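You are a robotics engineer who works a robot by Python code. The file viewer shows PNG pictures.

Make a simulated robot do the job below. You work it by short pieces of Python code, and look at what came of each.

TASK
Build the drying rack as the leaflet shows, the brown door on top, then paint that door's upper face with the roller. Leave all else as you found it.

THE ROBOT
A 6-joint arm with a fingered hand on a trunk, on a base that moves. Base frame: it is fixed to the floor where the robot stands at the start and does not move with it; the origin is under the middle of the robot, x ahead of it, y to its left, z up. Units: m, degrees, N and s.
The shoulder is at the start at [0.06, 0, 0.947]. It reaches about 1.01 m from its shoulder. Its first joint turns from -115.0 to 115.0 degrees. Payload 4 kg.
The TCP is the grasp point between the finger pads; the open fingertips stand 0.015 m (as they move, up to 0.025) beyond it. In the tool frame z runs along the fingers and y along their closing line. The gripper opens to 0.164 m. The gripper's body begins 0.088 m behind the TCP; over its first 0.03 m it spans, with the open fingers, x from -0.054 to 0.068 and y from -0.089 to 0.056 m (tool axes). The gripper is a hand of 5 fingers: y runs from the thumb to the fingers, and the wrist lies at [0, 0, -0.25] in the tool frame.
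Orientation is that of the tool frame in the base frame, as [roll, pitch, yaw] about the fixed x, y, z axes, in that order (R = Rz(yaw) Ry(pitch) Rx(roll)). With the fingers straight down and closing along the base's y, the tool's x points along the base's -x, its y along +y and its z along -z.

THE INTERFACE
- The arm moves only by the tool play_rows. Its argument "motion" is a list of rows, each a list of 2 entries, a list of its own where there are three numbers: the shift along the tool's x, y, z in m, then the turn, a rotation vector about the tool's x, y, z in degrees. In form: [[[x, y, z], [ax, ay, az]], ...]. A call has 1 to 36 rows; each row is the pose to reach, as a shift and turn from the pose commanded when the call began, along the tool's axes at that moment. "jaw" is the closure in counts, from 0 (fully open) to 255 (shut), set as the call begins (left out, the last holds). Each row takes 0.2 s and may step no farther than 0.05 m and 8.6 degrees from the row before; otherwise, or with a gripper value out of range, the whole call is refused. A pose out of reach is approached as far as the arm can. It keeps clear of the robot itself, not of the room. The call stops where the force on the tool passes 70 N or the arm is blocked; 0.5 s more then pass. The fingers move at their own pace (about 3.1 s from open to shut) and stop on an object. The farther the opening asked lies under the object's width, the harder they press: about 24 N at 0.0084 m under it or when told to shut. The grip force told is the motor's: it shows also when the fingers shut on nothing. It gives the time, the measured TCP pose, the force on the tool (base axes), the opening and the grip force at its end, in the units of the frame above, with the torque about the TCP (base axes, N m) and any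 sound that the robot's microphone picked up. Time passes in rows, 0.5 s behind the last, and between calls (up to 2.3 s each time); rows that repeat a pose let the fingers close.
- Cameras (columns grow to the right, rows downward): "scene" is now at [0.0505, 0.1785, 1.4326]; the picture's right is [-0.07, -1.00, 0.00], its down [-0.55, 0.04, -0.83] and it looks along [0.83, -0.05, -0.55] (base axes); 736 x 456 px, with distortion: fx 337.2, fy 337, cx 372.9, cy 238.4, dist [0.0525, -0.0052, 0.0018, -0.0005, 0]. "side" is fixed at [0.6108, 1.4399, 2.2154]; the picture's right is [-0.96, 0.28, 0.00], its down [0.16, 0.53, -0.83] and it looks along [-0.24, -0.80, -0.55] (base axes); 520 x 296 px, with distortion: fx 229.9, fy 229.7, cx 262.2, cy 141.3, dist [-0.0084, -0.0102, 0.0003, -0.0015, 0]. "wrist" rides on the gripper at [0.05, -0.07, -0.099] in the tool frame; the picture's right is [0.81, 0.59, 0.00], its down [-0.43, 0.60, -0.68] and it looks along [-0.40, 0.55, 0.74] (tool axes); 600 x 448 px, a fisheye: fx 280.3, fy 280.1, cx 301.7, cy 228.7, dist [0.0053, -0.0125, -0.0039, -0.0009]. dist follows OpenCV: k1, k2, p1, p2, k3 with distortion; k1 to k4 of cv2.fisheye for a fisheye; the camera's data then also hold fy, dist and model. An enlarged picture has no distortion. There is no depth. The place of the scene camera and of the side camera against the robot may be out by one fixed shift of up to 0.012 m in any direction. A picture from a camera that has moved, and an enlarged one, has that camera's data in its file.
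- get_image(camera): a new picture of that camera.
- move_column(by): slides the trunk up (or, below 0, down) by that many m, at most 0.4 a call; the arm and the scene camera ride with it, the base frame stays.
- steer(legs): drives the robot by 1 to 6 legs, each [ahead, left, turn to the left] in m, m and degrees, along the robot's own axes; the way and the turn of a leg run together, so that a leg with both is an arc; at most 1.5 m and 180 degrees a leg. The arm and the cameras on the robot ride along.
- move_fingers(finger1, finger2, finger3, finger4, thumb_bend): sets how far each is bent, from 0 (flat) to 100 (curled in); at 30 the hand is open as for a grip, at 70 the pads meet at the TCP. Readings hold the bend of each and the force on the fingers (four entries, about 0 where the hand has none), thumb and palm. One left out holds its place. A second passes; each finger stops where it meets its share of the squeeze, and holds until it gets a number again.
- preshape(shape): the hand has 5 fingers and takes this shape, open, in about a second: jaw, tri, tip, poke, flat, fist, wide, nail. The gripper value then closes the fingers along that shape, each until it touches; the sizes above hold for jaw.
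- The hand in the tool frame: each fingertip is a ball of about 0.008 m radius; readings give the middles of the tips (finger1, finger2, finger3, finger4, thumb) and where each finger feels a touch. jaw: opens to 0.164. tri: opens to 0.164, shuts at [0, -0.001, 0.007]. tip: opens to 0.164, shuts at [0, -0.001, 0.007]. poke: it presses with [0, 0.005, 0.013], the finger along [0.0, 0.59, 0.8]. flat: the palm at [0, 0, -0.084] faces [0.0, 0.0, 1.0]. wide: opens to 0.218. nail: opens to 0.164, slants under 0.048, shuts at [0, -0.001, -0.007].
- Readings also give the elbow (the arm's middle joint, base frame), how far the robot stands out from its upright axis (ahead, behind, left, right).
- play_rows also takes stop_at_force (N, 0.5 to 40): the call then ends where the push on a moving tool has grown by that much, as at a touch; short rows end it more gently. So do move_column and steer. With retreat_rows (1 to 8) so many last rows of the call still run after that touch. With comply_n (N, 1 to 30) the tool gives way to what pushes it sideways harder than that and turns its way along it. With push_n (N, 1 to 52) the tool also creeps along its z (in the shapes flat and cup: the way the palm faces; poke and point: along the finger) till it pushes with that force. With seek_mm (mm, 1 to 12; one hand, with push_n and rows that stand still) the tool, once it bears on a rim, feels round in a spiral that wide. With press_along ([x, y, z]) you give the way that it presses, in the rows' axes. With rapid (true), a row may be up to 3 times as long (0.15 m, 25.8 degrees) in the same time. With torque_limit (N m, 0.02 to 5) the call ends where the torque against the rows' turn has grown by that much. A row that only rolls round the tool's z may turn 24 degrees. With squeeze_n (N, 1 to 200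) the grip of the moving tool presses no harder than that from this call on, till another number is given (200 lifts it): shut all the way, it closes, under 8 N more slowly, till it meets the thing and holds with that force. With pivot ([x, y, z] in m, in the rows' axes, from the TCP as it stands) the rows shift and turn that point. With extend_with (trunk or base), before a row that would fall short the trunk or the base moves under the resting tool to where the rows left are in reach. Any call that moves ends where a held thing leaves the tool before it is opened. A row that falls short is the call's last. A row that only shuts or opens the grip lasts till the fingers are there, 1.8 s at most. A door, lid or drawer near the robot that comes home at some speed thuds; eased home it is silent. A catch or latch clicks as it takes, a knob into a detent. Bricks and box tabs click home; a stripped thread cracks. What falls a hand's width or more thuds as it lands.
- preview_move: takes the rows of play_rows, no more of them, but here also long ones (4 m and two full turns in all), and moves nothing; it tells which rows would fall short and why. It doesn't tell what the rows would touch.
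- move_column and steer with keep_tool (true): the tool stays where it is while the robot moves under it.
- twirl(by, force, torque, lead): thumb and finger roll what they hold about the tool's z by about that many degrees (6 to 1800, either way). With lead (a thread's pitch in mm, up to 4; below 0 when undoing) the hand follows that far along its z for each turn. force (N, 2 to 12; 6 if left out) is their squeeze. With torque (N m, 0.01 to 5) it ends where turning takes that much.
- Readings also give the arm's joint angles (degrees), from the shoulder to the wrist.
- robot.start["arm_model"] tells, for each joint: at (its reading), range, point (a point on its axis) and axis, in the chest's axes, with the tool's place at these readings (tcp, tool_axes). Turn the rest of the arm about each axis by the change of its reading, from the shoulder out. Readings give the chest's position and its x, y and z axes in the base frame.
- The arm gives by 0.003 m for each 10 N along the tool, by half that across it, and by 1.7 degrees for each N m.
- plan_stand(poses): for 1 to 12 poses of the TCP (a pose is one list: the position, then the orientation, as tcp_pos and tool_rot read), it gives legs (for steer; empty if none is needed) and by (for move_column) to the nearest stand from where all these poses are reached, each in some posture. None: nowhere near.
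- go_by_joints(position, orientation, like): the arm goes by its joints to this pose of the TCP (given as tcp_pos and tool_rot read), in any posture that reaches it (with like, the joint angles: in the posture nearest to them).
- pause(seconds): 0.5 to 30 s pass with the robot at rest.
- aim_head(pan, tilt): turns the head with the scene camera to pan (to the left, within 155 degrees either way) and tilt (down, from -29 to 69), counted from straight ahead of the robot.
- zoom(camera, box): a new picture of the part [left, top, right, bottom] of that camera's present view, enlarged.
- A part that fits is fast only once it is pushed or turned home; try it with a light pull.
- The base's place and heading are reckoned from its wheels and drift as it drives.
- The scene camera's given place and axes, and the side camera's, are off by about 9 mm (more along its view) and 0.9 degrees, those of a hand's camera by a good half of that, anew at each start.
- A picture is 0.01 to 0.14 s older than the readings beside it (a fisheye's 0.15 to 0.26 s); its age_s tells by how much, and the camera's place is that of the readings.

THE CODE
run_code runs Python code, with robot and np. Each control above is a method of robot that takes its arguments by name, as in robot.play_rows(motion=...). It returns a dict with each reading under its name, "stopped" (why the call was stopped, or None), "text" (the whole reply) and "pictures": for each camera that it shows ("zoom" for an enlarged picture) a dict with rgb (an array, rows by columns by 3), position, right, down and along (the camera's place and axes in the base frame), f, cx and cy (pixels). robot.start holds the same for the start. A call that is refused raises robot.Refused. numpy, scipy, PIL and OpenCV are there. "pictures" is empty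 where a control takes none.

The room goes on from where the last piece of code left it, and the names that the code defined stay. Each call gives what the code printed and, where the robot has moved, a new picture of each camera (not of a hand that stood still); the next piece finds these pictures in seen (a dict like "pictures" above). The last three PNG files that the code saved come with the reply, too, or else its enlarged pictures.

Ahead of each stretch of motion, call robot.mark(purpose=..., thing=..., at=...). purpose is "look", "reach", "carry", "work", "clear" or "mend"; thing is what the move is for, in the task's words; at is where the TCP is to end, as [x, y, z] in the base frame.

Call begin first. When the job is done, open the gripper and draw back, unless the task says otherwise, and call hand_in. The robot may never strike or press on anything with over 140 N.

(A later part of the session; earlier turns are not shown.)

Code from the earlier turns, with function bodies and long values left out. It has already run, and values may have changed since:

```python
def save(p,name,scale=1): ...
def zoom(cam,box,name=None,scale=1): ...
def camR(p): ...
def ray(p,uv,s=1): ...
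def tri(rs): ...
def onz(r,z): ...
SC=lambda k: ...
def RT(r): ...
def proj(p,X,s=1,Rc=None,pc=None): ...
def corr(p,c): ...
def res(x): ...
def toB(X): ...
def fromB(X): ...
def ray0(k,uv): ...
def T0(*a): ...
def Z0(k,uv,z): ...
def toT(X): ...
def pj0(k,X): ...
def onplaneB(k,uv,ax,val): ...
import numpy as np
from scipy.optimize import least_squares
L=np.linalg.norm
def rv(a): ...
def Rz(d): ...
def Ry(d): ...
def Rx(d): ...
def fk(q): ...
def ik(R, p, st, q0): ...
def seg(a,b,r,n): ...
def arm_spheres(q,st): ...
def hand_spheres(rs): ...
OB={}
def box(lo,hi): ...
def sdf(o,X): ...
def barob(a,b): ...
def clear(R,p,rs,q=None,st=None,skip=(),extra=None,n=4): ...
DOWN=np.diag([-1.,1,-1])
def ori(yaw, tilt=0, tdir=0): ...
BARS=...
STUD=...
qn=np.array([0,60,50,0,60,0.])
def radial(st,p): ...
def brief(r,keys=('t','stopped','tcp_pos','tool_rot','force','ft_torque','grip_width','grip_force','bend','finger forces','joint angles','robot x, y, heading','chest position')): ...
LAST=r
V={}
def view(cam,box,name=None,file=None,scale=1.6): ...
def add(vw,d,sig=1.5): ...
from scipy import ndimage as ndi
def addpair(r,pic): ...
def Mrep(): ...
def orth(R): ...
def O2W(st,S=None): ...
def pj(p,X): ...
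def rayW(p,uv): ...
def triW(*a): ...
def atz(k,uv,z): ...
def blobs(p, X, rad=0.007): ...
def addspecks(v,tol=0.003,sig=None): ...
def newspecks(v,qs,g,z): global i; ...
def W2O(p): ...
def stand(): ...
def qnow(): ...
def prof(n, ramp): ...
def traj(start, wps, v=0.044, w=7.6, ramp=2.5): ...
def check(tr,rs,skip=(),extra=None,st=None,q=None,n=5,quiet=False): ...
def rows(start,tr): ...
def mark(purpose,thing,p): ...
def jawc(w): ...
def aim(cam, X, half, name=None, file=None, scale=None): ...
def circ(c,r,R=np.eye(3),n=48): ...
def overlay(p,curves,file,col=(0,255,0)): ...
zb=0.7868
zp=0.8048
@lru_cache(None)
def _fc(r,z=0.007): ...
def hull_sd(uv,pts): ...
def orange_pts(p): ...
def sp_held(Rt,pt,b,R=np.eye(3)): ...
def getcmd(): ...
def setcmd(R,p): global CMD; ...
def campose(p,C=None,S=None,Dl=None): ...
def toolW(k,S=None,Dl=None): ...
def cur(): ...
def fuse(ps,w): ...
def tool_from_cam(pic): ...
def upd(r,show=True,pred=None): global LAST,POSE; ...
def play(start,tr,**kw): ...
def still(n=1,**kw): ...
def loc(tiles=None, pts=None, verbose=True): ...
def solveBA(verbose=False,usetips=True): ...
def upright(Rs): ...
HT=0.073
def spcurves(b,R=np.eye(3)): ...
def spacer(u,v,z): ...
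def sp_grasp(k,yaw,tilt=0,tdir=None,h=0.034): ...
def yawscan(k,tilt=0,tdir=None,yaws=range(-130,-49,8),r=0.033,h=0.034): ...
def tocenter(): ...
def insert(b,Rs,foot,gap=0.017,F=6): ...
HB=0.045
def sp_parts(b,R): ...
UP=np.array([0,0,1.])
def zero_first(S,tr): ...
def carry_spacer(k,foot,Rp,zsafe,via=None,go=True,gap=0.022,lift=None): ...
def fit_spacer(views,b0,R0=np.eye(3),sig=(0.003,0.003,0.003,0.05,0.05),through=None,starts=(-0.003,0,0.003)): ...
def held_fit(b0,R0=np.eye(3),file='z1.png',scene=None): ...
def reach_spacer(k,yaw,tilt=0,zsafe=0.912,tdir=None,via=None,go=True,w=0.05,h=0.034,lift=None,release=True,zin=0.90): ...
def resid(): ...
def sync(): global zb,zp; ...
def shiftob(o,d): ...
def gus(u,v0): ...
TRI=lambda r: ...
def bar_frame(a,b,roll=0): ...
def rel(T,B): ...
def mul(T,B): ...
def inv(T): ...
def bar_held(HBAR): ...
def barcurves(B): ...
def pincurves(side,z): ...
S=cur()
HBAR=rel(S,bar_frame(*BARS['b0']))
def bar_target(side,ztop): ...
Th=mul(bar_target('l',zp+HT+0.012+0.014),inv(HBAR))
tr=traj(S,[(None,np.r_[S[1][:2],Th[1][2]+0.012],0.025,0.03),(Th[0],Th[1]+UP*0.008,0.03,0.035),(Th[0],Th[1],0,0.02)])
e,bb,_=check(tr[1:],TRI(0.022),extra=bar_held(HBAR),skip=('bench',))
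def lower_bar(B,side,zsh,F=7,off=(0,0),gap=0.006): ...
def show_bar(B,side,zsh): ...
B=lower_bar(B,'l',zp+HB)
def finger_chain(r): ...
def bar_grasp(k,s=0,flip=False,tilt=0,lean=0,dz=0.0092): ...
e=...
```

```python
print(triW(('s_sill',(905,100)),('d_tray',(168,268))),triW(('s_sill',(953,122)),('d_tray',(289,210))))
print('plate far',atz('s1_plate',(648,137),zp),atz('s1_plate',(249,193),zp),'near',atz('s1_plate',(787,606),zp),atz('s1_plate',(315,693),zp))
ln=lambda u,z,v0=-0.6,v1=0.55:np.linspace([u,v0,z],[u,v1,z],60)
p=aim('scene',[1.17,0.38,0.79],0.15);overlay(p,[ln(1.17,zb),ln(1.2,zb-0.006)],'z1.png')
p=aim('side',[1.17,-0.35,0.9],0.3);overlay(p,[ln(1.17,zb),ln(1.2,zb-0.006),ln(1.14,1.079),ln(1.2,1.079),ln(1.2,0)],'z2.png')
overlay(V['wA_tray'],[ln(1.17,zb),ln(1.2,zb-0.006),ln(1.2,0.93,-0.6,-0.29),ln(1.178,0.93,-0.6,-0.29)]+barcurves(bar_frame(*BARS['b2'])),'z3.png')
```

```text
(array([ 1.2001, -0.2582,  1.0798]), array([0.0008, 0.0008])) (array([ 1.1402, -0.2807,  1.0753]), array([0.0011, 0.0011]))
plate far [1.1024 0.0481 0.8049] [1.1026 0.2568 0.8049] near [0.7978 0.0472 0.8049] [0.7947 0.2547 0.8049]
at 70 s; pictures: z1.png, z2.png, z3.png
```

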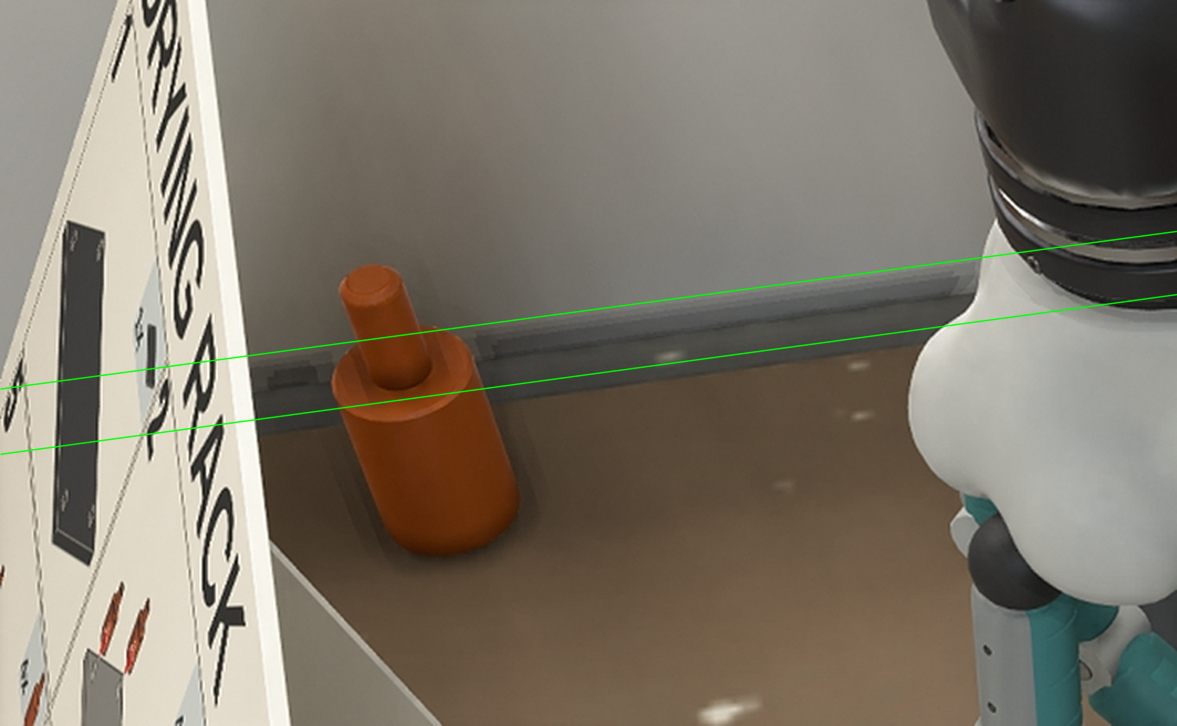

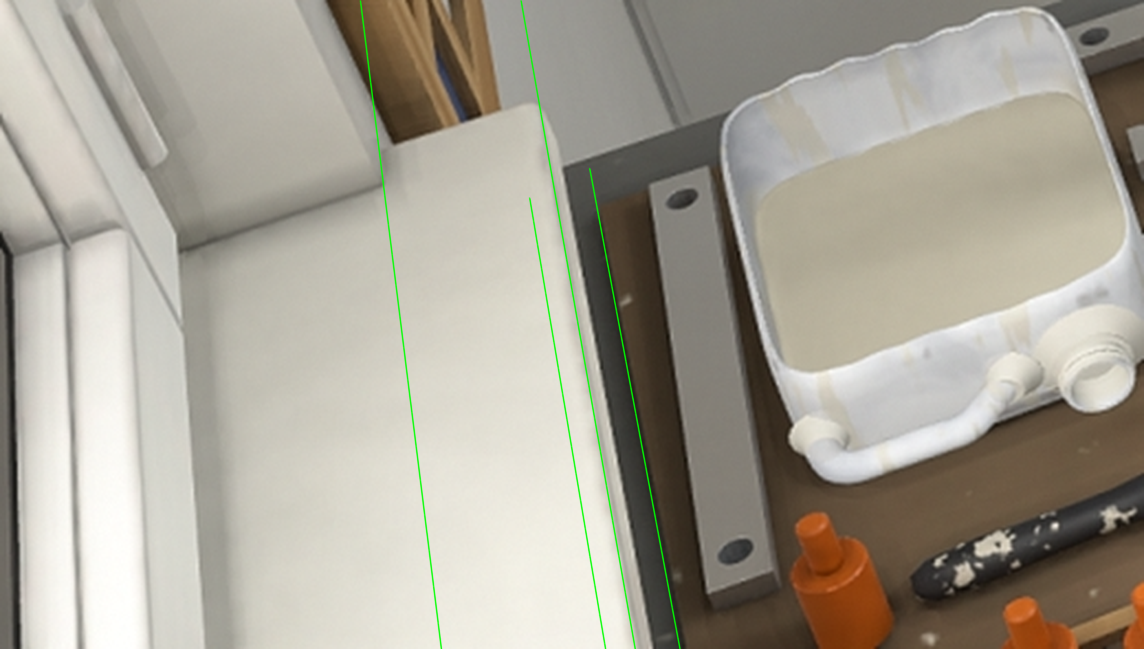

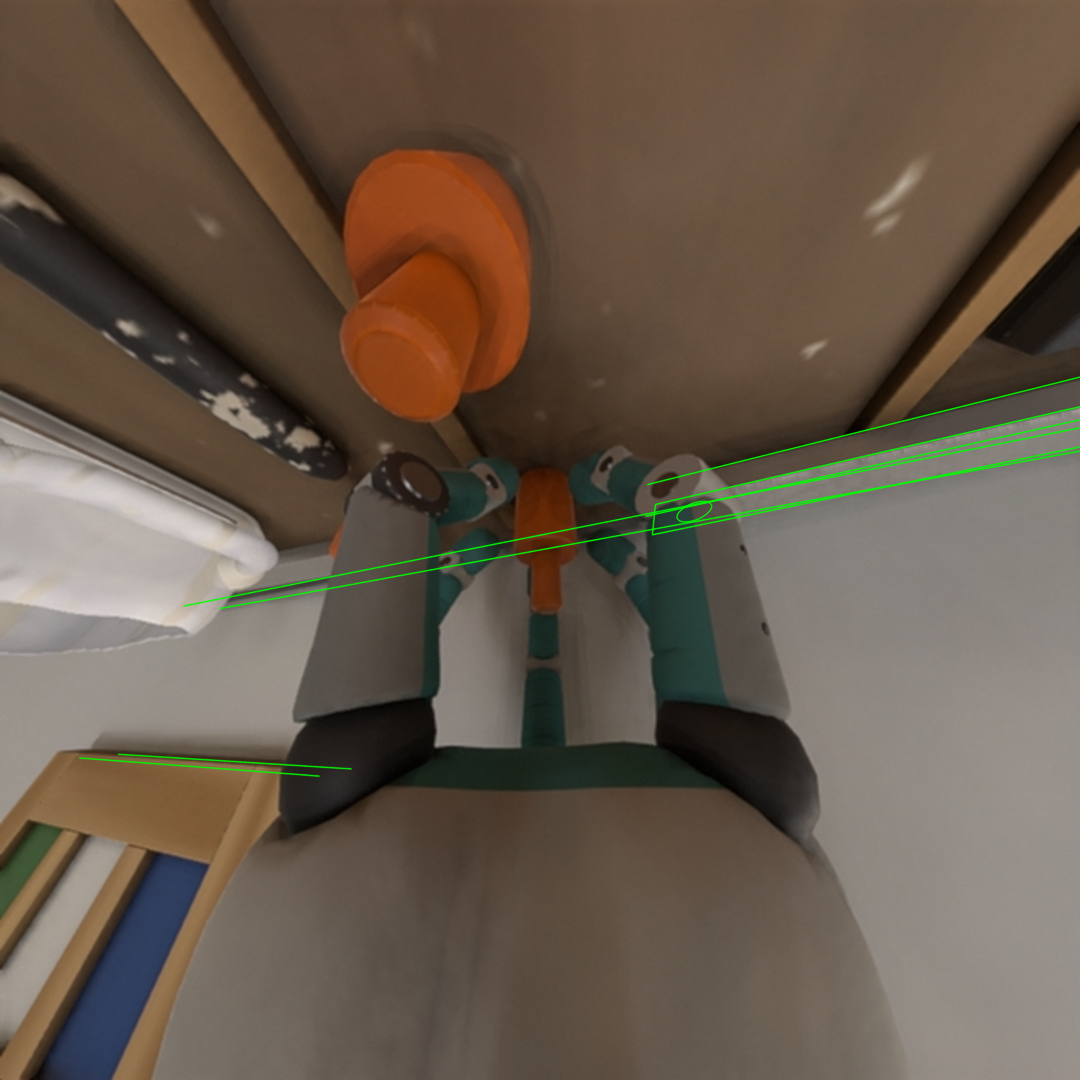

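```python
OB['wall']=box([1.198,-2,0],[1.5,2,2.5]);OB['sill']=box([1.137,-0.284,1.046],[1.3,1.5,1.08]);OB['sample']=box([1.163,-0.62,0.92],[1.3,-0.285,1.45]);OB['plate']=box([0.796,0.047,zb],[1.1035,0.257,zp])
Rg,pg=bar_grasp('b2',-0.078,True,-14.5,4,0.0085);print(pg,clear(Rg,pg,TRI(0.030),n=7))
S=cur();ax=Rg[:,2]
tr=[S]+traj(S,[(None,S[1]+UP*0.055,0.02),(Rg,pg-ax*0.105+[-0.02,0,0],0.03),(Rg,pg-ax*0.06,0.02,0.03),(Rg,pg-ax*0.018,0,0.02)])
e,bb,_=check(tr[2:],TRI(0.030),n=7)
if e<0.5 and bb[0][0]>0.003:
    mark('reach','bar',pg)
    r=play(S,tr,jaw=jawc(0.044));loc();Rt,pt=cur();print(np.array(r['fingertips'])@Rt.T+pt,pt-pg)
    overlay(view('wrist',None,None,None,2),barcurves(bar_frame(*BARS['b2'])),'z1.png')
    aim('side',pg,0.2,None,'z2.png');aim('scene',pg+[0,0.05,0],0.2,None,'z3.png')
```

```text
[1.1439 0.005  0.8102] [(-0.0002, 'bench', 't5'), (0.0035, 'b2', 't3'), (0.0036, 'fr1', 'f1'), (0.0058, 'plate', 't1'), (0.0064, 'wall', 'f2'), (0.0095, 'stick1', 't5'), (0.0107, 'sill', 'body')]
21 rows; ik err 0.0 qmin [-16.  44.  33.  -1.  51. -74.] qmax [ 6. 77. 80.  7. 56. -7.] dq 6.0 
   [(0.0053, 'fr1', 'f1', 18), (0.0078, 'b2', 't3', 20), (0.0098, 'sill', 'body', 18), (0.0109, 'wall', 'f2', 20), (0.0172, 'bench', 't5', 20), (0.0183, 'stick1', 't5', 20), (0.0225, 'plate', 't1', 20)]
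t 76.2 stop None p [1.1413 0.0032 0.8271] F [-0.1 -0.4 -0.4] M [ 0.01  0.01 -0.04] w 0.0449 gf 0.0 bend [0.0, 59.0, 59.0, 8.0, 59.0] ff [0.0, 0.1, 0.1, 0.1, 0.0, 0.1] q [ 5.  78.4 30.3  5.8 57.5 -6.6] chest z 1.1307
   read-pred [ 1.8 -0.8 -0.2] [-0.11  0.33  0.3 ]
   off target [ 1.3 -0.4 -0.2]
   loc 3 specks rms 0.71 delta [ 0.5 -0.6 -0.5] [-0.11  0.01  0.05] sd [0.3 0.4 1. ] p [1.1418 0.0026 0.8266]
[[ 1.1059  0.1145  0.8342]
 [ 1.1666  0.0197  0.8275]
 [ 1.1668 -0.0141  0.8247]
 [ 1.1046 -0.1061  0.8174]
 [ 1.1151  0.0038  0.8127]] [-0.0021 -0.0025  0.0163]
at 76 s; pictures: scene, wrist, side, z1.png, z2.png, z3.png
```

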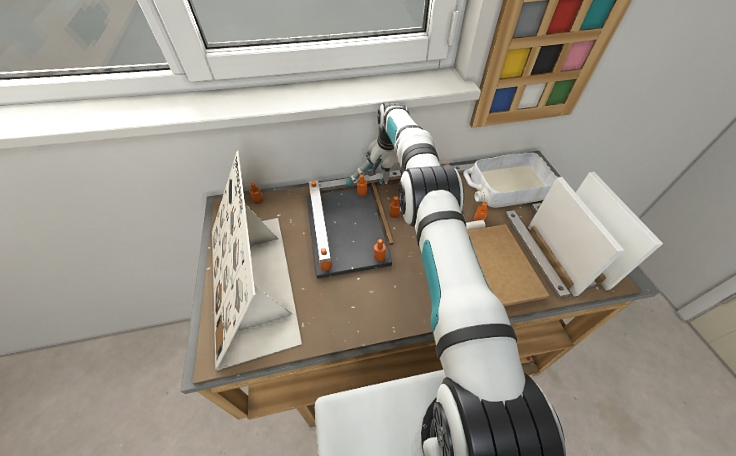

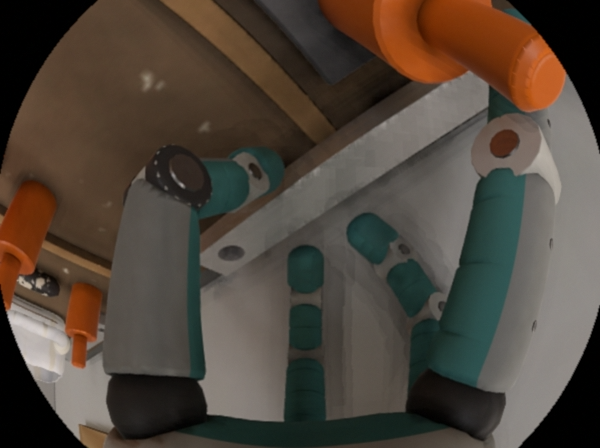

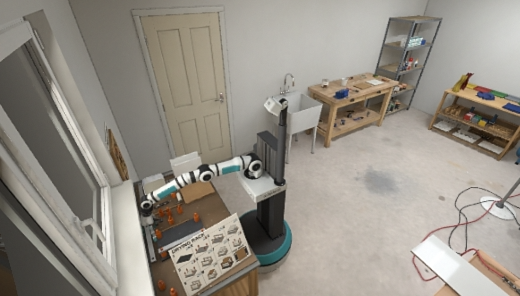

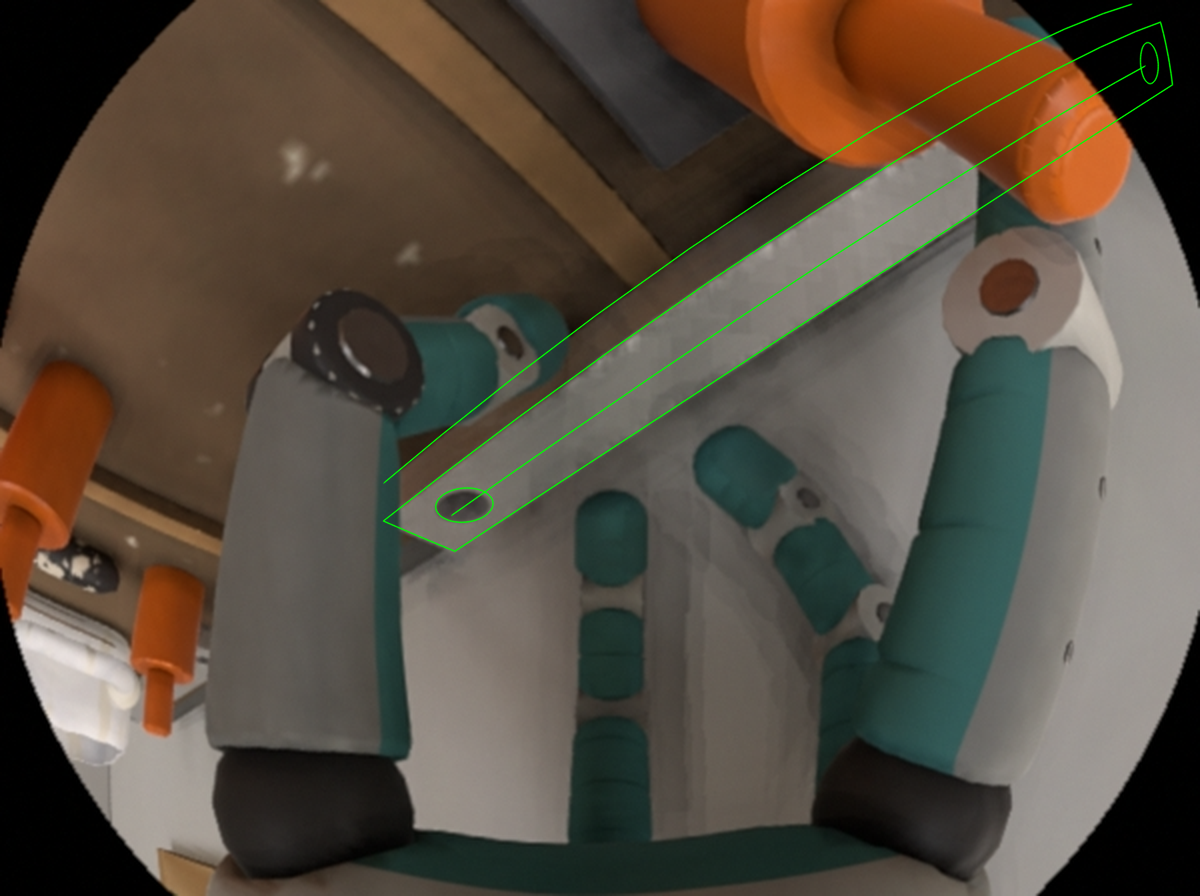

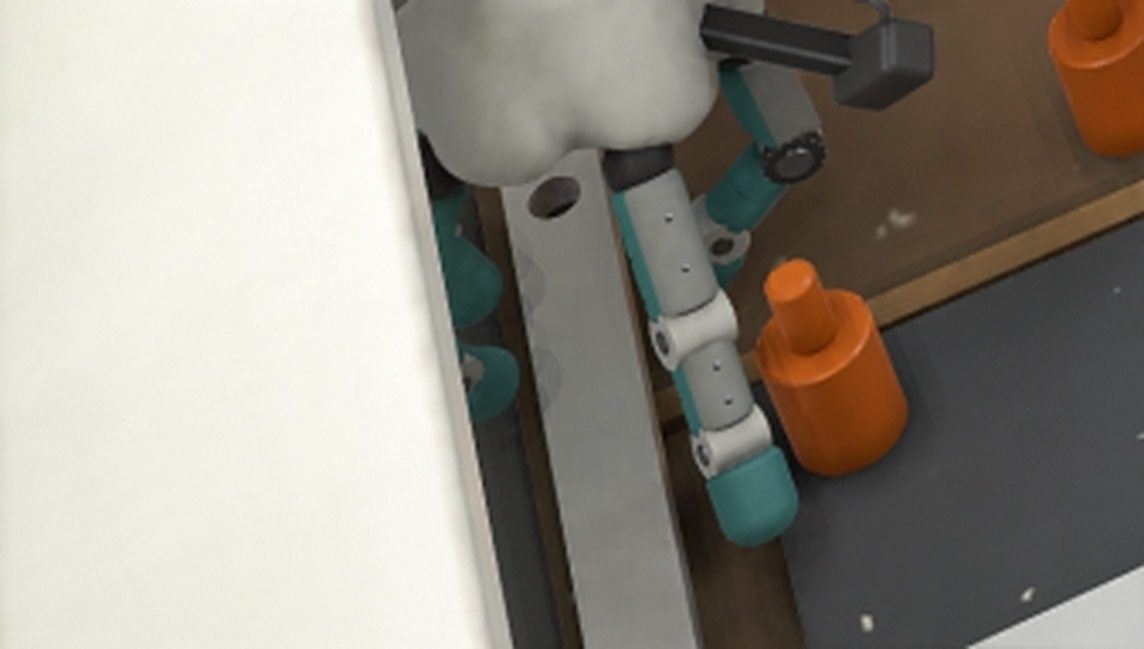

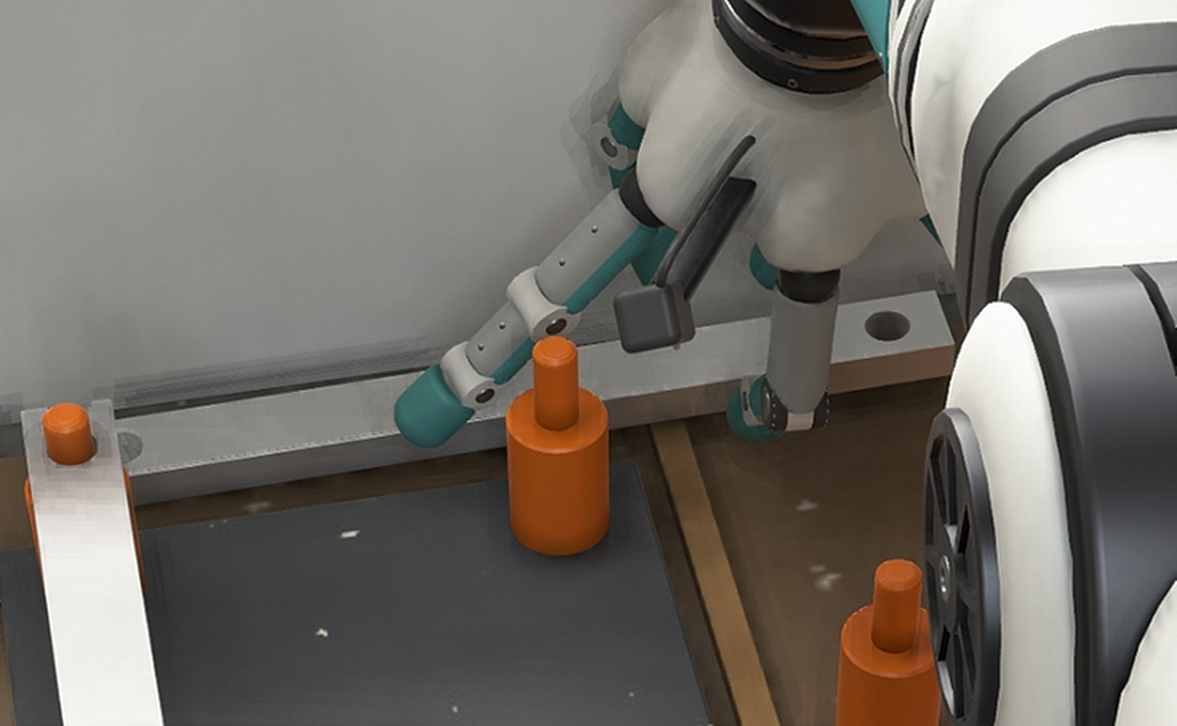

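```python
S=cur();tr=[(Rg,pg+d) for d in [(S[1]-pg)*f for f in [0.72,0.45,0.2,0.0]]+[-UP*0.0015]]
r=play(S,tr,stop_at_force=2.5);loc();Rt,pt=cur();print(np.array(r['fingertips'])@Rt.T+pt,pt-pg)
if pt[2]-pg[2]<0.002:
    S=cur();r=play(S,[S],jaw=255);Rt,pt=cur();print(np.array(r['fingertips'])@Rt.T+pt);loc()
overlay(view('wrist',None,None,None,2),barcurves(bar_frame(*BARS['b2'])),'z1.png')
overlay(aim('side',pg+[0,0.08,0],0.22),barcurves(bar_frame(*BARS['b2']))[:6],'z2.png')
```

```text
t 78.0 stop stopped in row 5: the force on the tool changed by as much as was asked; the commanded pose now lies on the row's line, as far along as the tool got p [1.1437 0.0064 0.8114] F [ 0.1 -0.3  1.8] M [0.01 0.05 0.02] w 0.0441 gf 0.1 bend [0.0, 59.0, 59.0, 8.0, 59.0] ff [0.0, 0.0, 0.0, 0.0, 2.3, 0.0] q [ 5.  80.7 28.2  6.3 57.  -6.8] chest z 1.1307
   >> ['touch: [-, -, -, -, [-0.0048, -0.0309, 0.0152]]', "stopped in row 5: the force on the tool changed by as much as was asked; the commanded pose now lies on the row's line, as far along as the tool got"]
   off target [-0.2  1.4  2.7]
   loc 3 specks rms 0.54 delta [-0.4 -1.   0.1] [-0.06 -0.01  0.02] sd [0.2 0.3 0.6] p [1.1433 0.0054 0.8115]
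[[ 1.1074  0.1173  0.8196]
 [ 1.1681  0.0226  0.8126]
 [ 1.1683 -0.0112  0.8096]
 [ 1.1062 -0.1032  0.8016]
 [ 1.1171  0.0063  0.7983]] [-0.0005  0.0004  0.0013]
t 79.3 stop None p [1.1441 0.0064 0.8109] F [-0.8  0.8  0.5] M [-0.   -0.01  0.02] w 0.0312 gf 24.1 bend [11.0, 65.0, 65.0, 12.0, 62.0] ff [0.1, 10.2, 10.7, 0.0, 21.1, 0.0] q [ 4.9 80.6 28.5  6.3 56.7 -6.8] chest z 1.1307
   read-pred [ 0.2 -0.3 -0.9] [-0.   -0.02  0.  ]
   >> ['mean force: [-0.3, 0.04, 0.86]', 'touch: [-, [0.0091, 0.0126, 0.004], [-0.0087, 0.0122, 0.0032], -, [-0.0002, -0.0164, 0.0063]]']
   off target [ 0.5  0.3 -0.5]
[[ 1.1092  0.1124  0.8142]
 [ 1.1613  0.0153  0.8121]
 [ 1.1618 -0.0042  0.8097]
 [ 1.1094 -0.0985  0.7982]
 [ 1.1242  0.0062  0.7998]]
   loc 3 specks rms 0.58 delta [-0.7 -0.4 -0.3] [-0.1   0.01  0.01] sd [0.2 0.3 0.6] p [1.1433 0.006  0.8106]
at 79 s; pictures: scene, wrist, side, z1.png, z2.png
```

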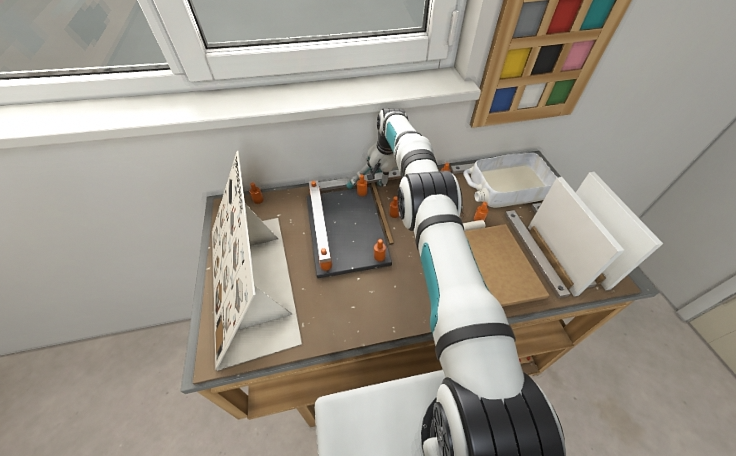

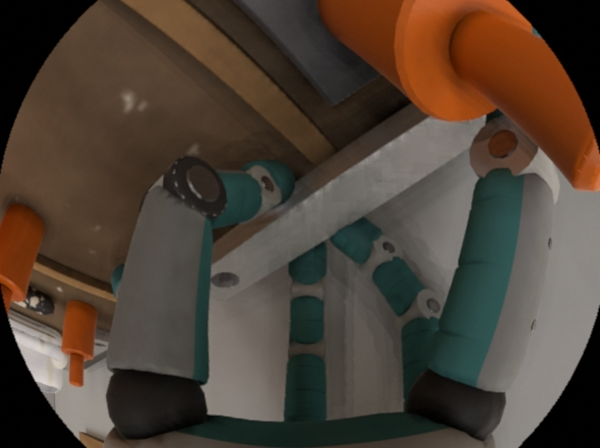

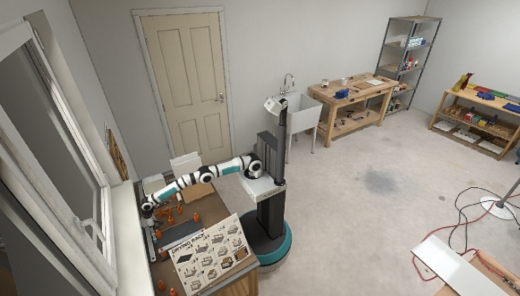

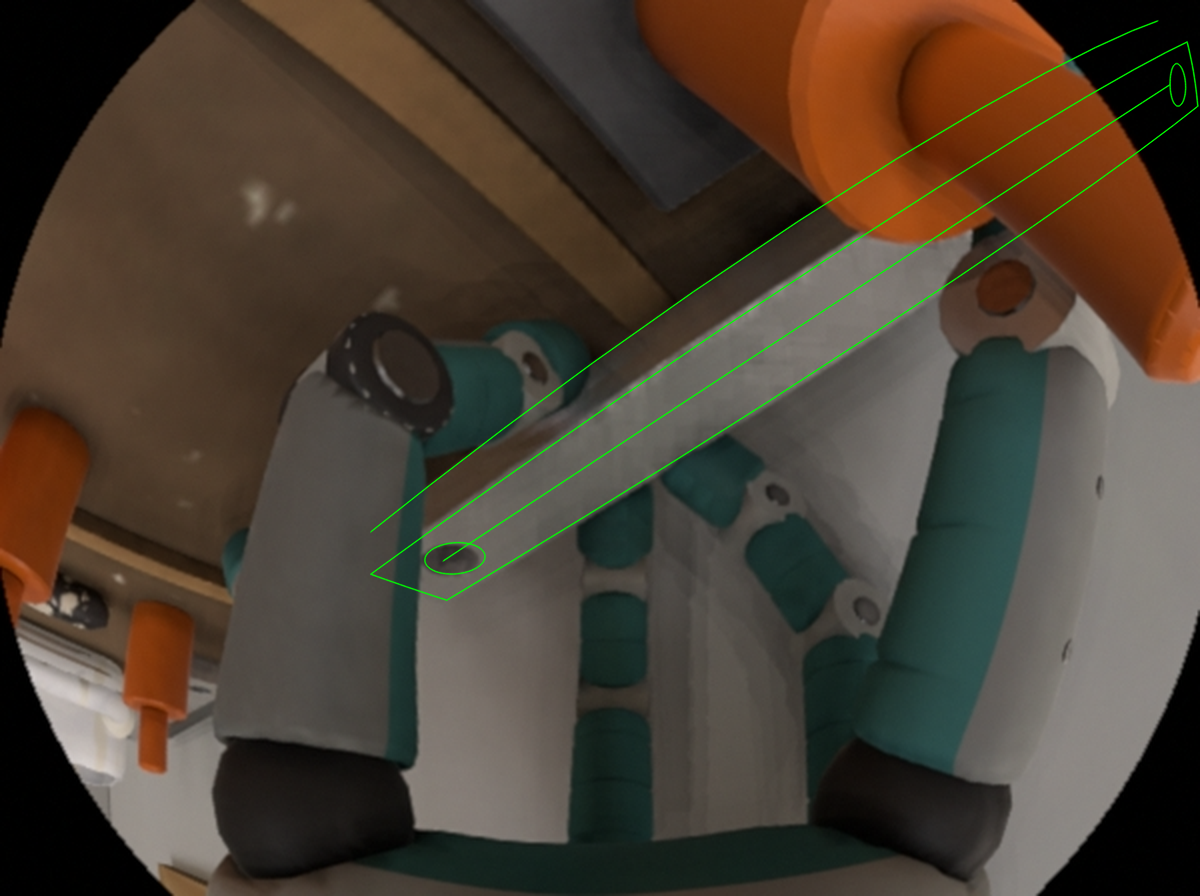

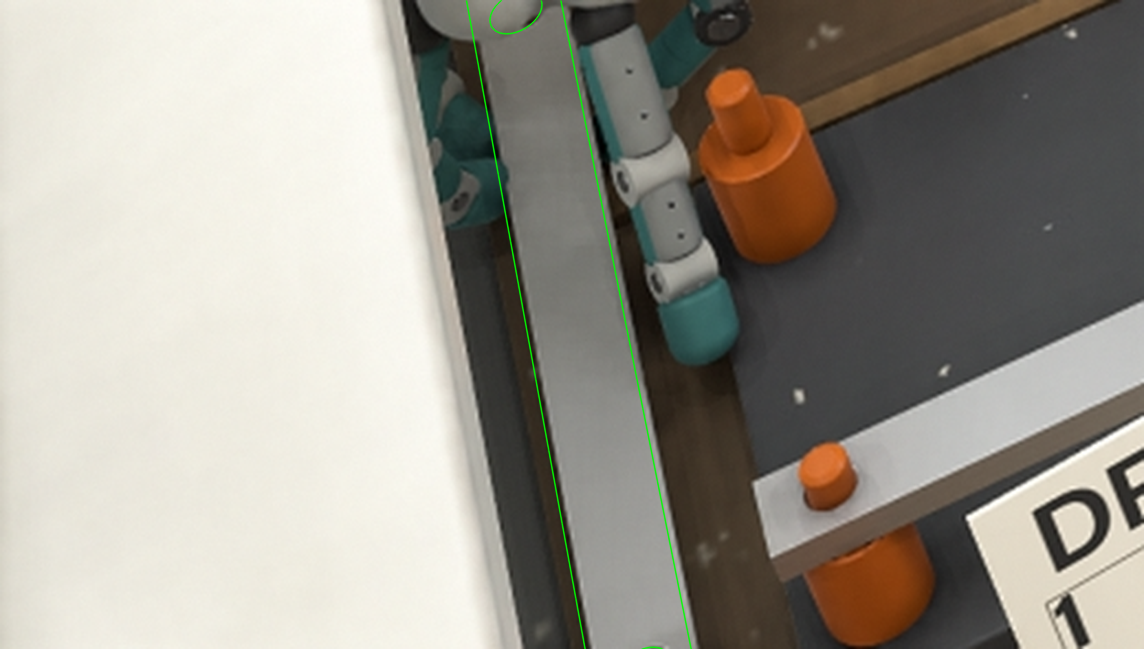

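```python
S=cur();B0=bar_frame(*BARS['b2']);B0=(B0[0],B0[1]-[0.001,0,0]);HBAR=rel(S,B0);ob=OB.pop('b2')
top=S[1]+[-0.026,0,0.115]
tr=traj(S,[(None,S[1]+[-0.004,0,0.03],0.012,0.012),(None,S[1]+[-0.018,0,0.085],0.02,0.02),(None,top,0,0.025)])
e,bb,_=check(tr[1:],[0.105,0.021,0.021,0.105,0.022],extra=bar_held(HBAR),skip=('bench','stick1'),n=6)
if e<0.5 and bb[0][0]>0.002:
    mark('carry','bar',[1.027,0.075,0.868])
    r=play(S,tr);loc();B=mul(cur(),HBAR)
    overlay(view('wrist',None,'wb',None,2),barcurves(B),'z1.png')
    overlay(aim('side',B[1],0.3,'db'),barcurves(B)[:6],'z2.png');overlay(aim('scene',B[1],0.25,'sb'),barcurves(B)[:6],'z3.png')
```

```text
9 rows; ik err 0.0 qmin [ 5. 61. 31.  6. 55. -7.] qmax [ 5. 79. 48.  6. 56. -7.] dq 3.0 
   [(-0.0029, 'sill', 'body', 8), (0.0053, 'fr1', 'f1', 0), (0.0082, 'plate', 't1', 0), (0.0133, 'wall', 'f2', 0), (0.0165, 'bl1', 'held', 5), (0.024, 'fl1', 'held', 4)]
at 79 s; pictures: none, as the robot has not moved
```

```python
R6=Ry(-6)@S[0]
tr=traj(S,[(None,S[1]+[-0.003,0,0.03],0.012,0.012),(Ry(-4)@S[0],S[1]+[-0.014,0,0.08],0.02,0.02),(R6,S[1]+[-0.024,0,0.108],0,0.025)])
e,bb,_=check(tr[1:],[0.105,0.021,0.021,0.105,0.022],extra=bar_held(HBAR),skip=('bench','stick1'),n=6)
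if e<0.5 and bb[0][0]>0.002:
    mark('carry','bar',[1.027,0.075,0.868])
    r=play(S,tr);loc();B=mul(cur(),HBAR)
    overlay(view('wrist',None,'wb',None,2),barcurves(B),'z1.png')
    overlay(aim('side',B[1],0.3,'db'),barcurves(B)[:6],'z2.png');overlay(aim('scene',B[1],0.25,'sb'),barcurves(B)[:6],'z3.png')
```

```text
9 rows; ik err 0.0 qmin [ 5. 57. 31.  6. 45. -9.] qmax [ 5. 79. 58.  8. 56. -7.] dq 5.0 
   [(0.0053, 'fr1', 'f1', 0), (0.0071, 'sill', 'body', 2), (0.0078, 'plate', 't1', 0), (0.0129, 'wall', 'f2', 0), (0.0196, 'bl1', 'held', 5), (0.0273, 'fl1', 'held', 4)]
t 81.8 stop None p [1.119  0.0057 0.9187] F [ 0.2  0.1 -0.7] M [-0.06 -0.03 -0.01] w 0.031 gf 24.4 bend [27.0, 65.0, 66.0, 27.0, 62.0] ff [0.0, 11.5, 13.6, 0.1, 25.2, 0.0] q [ 5.3 56.7 58.3  8.1 45.2 -8.8] chest z 1.1307
   read-pred [-2.3 -1.4 -0.2] [ 0.14  0.19 -0.33]
   >> ['touch: [-, [0.0108, 0.0109, 0.005], [-0.01, 0.0108, 0.0042], -, [-0.0005, -0.0167, 0.0059]]']
   off target [-0.8 -0.6 -0.1]
   loc 5 specks rms 0.7 delta [-3.  -0.1  1. ] [-0.33  0.08 -0.2 ] sd [0.4 0.3 0.2] p [1.116  0.0056 0.9198]
at 82 s; pictures: scene, wrist, side, z1.png, z2.png, z3.png
```

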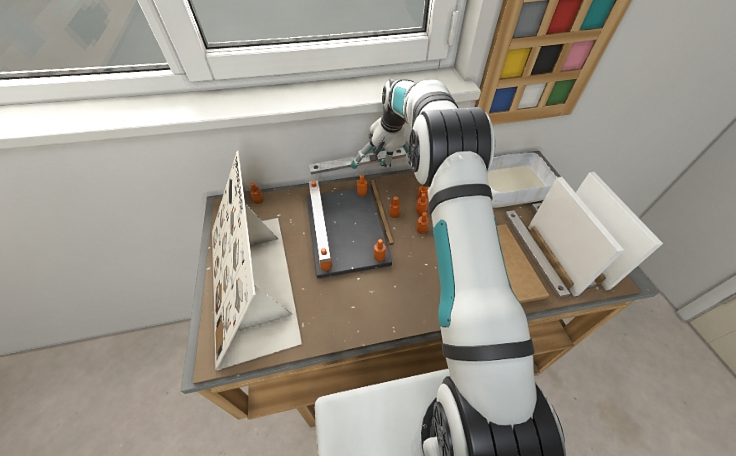

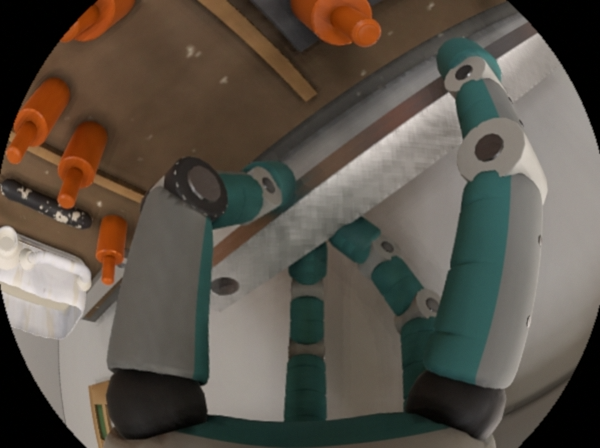

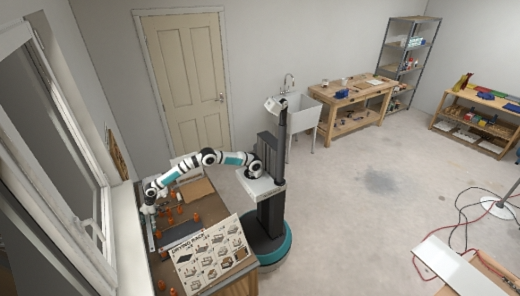

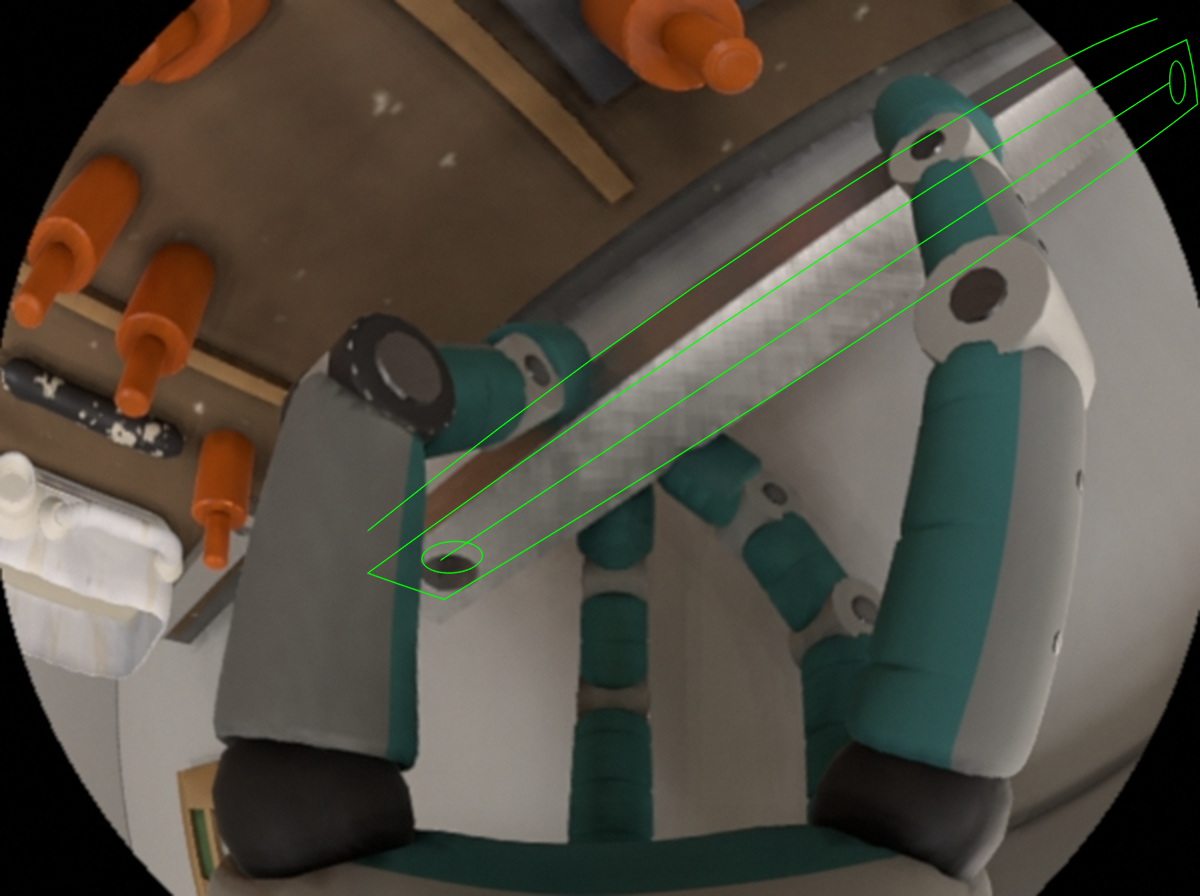

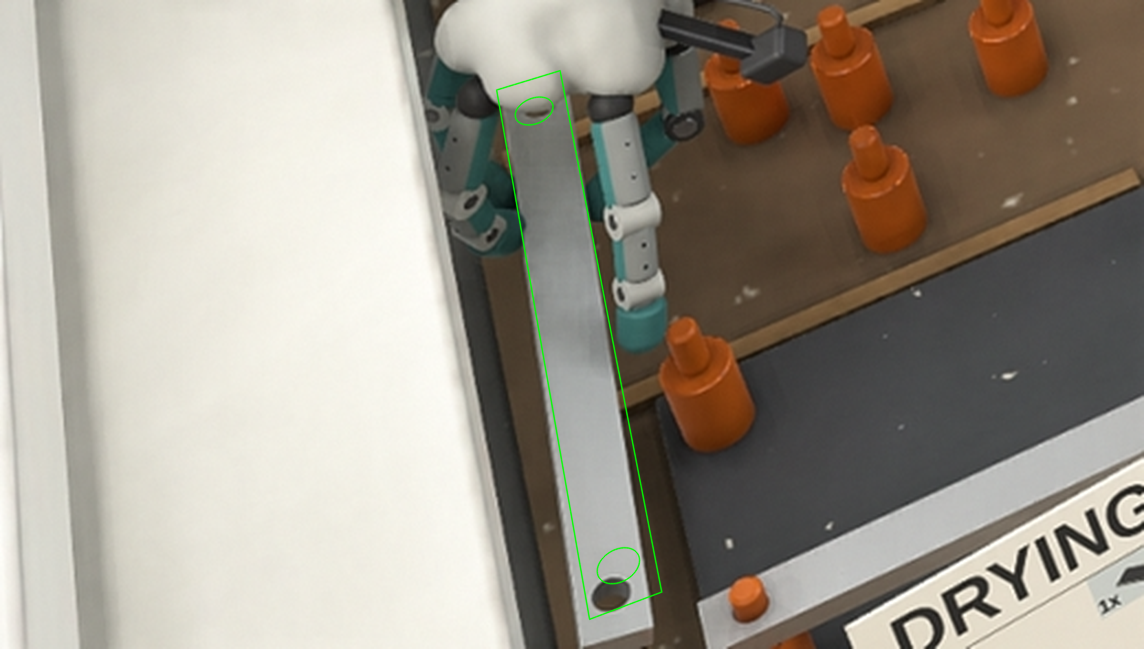

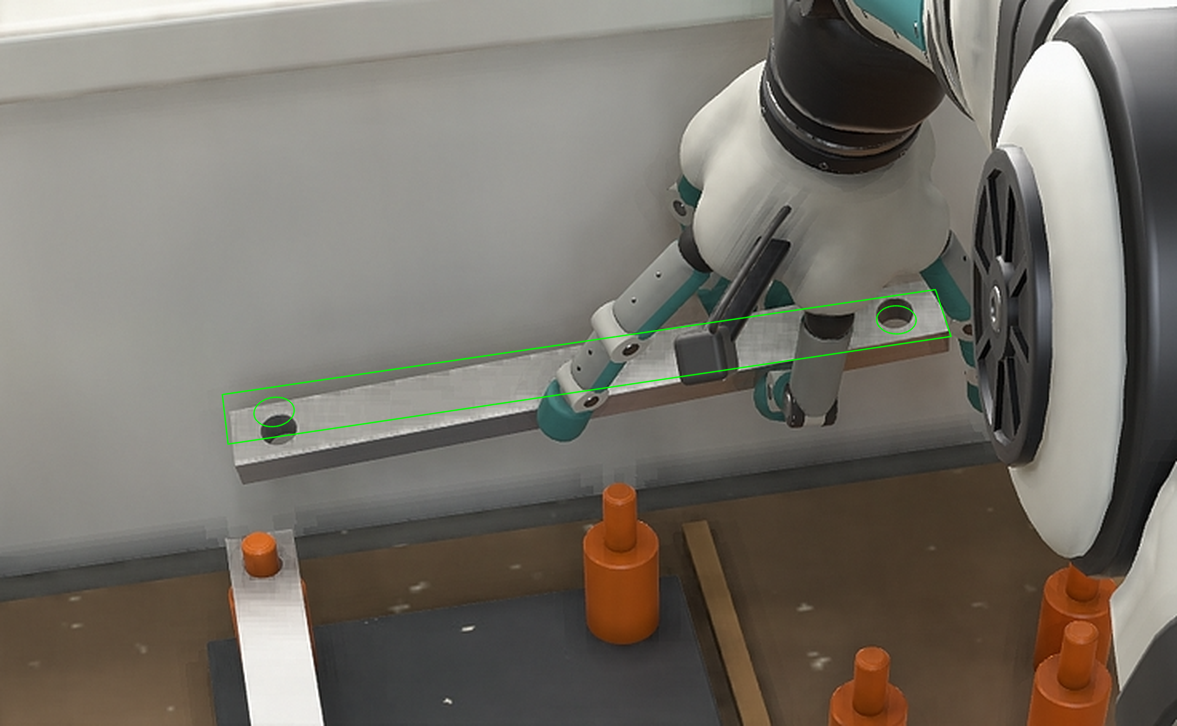

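```python
lib7=r'''
def tip_r(): return np.hypot(*np.array(LAST['fingertips'])[:,:2].T)
def occluders():
    R,p=cur();S,_=hand_spheres(tip_r());S=np.c_[S[:,:3]@R.T+p,S[:,3]+0.002];return np.r_[S,arm_spheres(qnow(),stand())],len(S)
def visible(X,t,wrist):
    S,n=OCC
    if wrist: S=S[:n-2];S=S[L(S[:,:3]-t,axis=1)>S[:,3]+0.004]
    d=X-t;l=L(d,axis=1);d=d/l[:,None];c=S[:,:3]-t;a=d@c.T
    return ~(((c**2).sum(1)[None]-a**2<S[:,3][None]**2)&(a>0)&(a<l[:,None]+0.004)).any(1)
def edge_fit(views,model,B,sig=(0.1,0.1,0.1,0.01,0.01,0.01),widths=(0.004,0.002,0.0012,0.0008),pts=(),verbose=True):
    # model(B,campos) -> list of polylines (n x 3, in the body's frame)
    global OCC
    OCC=occluders();cams=[campose(p) for p in views];ims=[ndi.gaussian_filter(np.asarray(p['rgb']).astype(float),(0.8,0.8,0)) for p in views];B0=B;x=np.zeros(6)
    pose=lambda x:(B0[0]@rv(x[:3]),B0[1]+B0[0]@x[3:])
    def fp(x):
        R,c=pose(x);return [(pj(p,R@np.array(q)+c)-uv)/1.5 for p,q,uv in pts]+[x/np.array(sig)]
    if pts: x=least_squares(lambda x:np.concatenate(fp(x)),x,x_scale=0.001).x
    for w in widths:
        B=pose(x);data=[]
        for p,(Rc,t),im in zip(views,cams,ims):
            Q=[];N=[];T=[];W=[]
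            for c in model(B,t):
                q=(c[1:]+c[:-1])/2;X=q@B[0].T+B[1];X2=c[1:]@B[0].T+B[1]
                ok=visible(X,t,p['cam']=='wrist')&((X-t)@Rc[:,2]>0.02)
                if not ok.any(): continue
                q,X,X2=q[ok],X[ok],X2[ok];uv=proj(p,X,1,Rc,t);tg=proj(p,X2,1,Rc,t)-uv;n=np.c_[-tg[:,1],tg[:,0]]/np.maximum(L(tg,axis=1),1e-9)[:,None]
                for j in range(len(q)):
                    k=p['f']/L(X[j]-t);wp=max(2,w*k);s=np.arange(-wp,wp+.01,0.25);u=uv[j]+s[:,None]*n[j]
                    if u.min()<2 or u[:,0].max()>im.shape[1]-3 or u[:,1].max()>im.shape[0]-3: continue
                    if p.get('model')=='fisheye' and L(uv[j]-[p['cx'],p['cy']])>290: continue
                    v=np.array([ndi.map_coordinates(im[:,:,ch],[u[:,1],u[:,0]],order=1) for ch in range(3)]).T
                    g=L(v[4:]-v[:-4],axis=1);sc=s[2:-2];i=(g*np.exp(-(sc/wp)**2*0.5)).argmax()
                    if g[i]<5 or i in(0,len(g)-1): continue
                    m=np.abs(sc-sc[i])<=1;Q.append(q[j]);N.append(n[j]);T.append(uv[j]+n[j]*np.average(sc[m],weights=g[m]**4));W.append(1/max(0.35,0.00025*k))
            if Q: data.append((p,Rc,t,np.array(Q),np.array(N),np.array(T),np.array(W)))
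        def f(x):
            R,c=pose(x);return np.concatenate([((proj(p,Q@R.T+c,1,Rc,t)-T)*N).sum(1)*W*0.5 for p,Rc,t,Q,N,T,W in data]+fp(x))
        s=least_squares(f,x,loss='cauchy',x_scale=0.001,max_nfev=15);x=s.x
    B=pose(x)
    if verbose: print('  edges',[len(d[3]) for d in data],'med',np.median(np.abs(s.fun)).round(2),'moved',(x[3:]*1000).round(1),np.degrees(x[:3]).round(2))
    return B
def bar_model(B,t):
    h,w=0.1495,0.014;ln=lambda a,b,n:np.linspace(a,b,n);tl=(t-B[1])@B[0];s=np.sign(tl[1])
    m=[ln([-h,w,0],[h,w,0],40),ln([-h,-w,0],[h,-w,0],40),ln([-h,w,0],[-h,-w,0],7),ln([h,w,0],[h,-w,0],7),circ([0.13,0,0],0.0079,n=20),circ([-0.13,0,0],0.0079,n=20)]
    if abs(tl[1])>0.25*abs(tl[2]): m.append(ln([-h,s*w,-0.014],[h,s*w,-0.014],25))
    return m
def bar_report(B):
    R,c=B;print('  holes',c-R[:,0]*0.13,c+R[:,0]*0.13,'roll',np.degrees(np.arcsin(R[2,1])).round(1),'pitch',np.degrees(np.arcsin(R[2,0])).round(1))
def bar_measure(B,extra=[],**kw):
    vs=[view('wrist',None,'wb',None,2),aim('side',B[1],0.24,'db'),aim('scene',B[1],0.25,'sb')]
    B=edge_fit(vs,bar_model,B,**kw);bar_report(B)
    for p,f in zip(vs,['z1.png','z2.png','z3.png']): overlay(p,barcurves(B)[:6]+extra,f)
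    return B
'''
exec(lib7)
vs=[V['wb'],V['db'],V['sb']]
B=edge_fit(vs,bar_model,B,pts=[(V['db'],[0.13,0,0],(611,594)),(V['sb'],[0.13,0,0],(279,429)),(V['sb'],[-0.13,0,0],(894,314)),(V['wb'],[-0.13,0,0],(450,571))],widths=(0.002,0.0012,0.0008));bar_report(B)
for p,f in zip(vs,['z1.png','z2.png','z3.png']): overlay(p,barcurves(B)[:6],f)
```

```text
edges [50, 91, 76] med 0.31 moved [ 0.9 -1.7 -5.4] [-7.31  4.9  -1.39]
  holes [ 1.1109 -0.0453  0.926 ] [1.1271 0.2122 0.894 ] roll -13.2 pitch -7.1
at 82 s; pictures: z1.png, z2.png, z3.png
```

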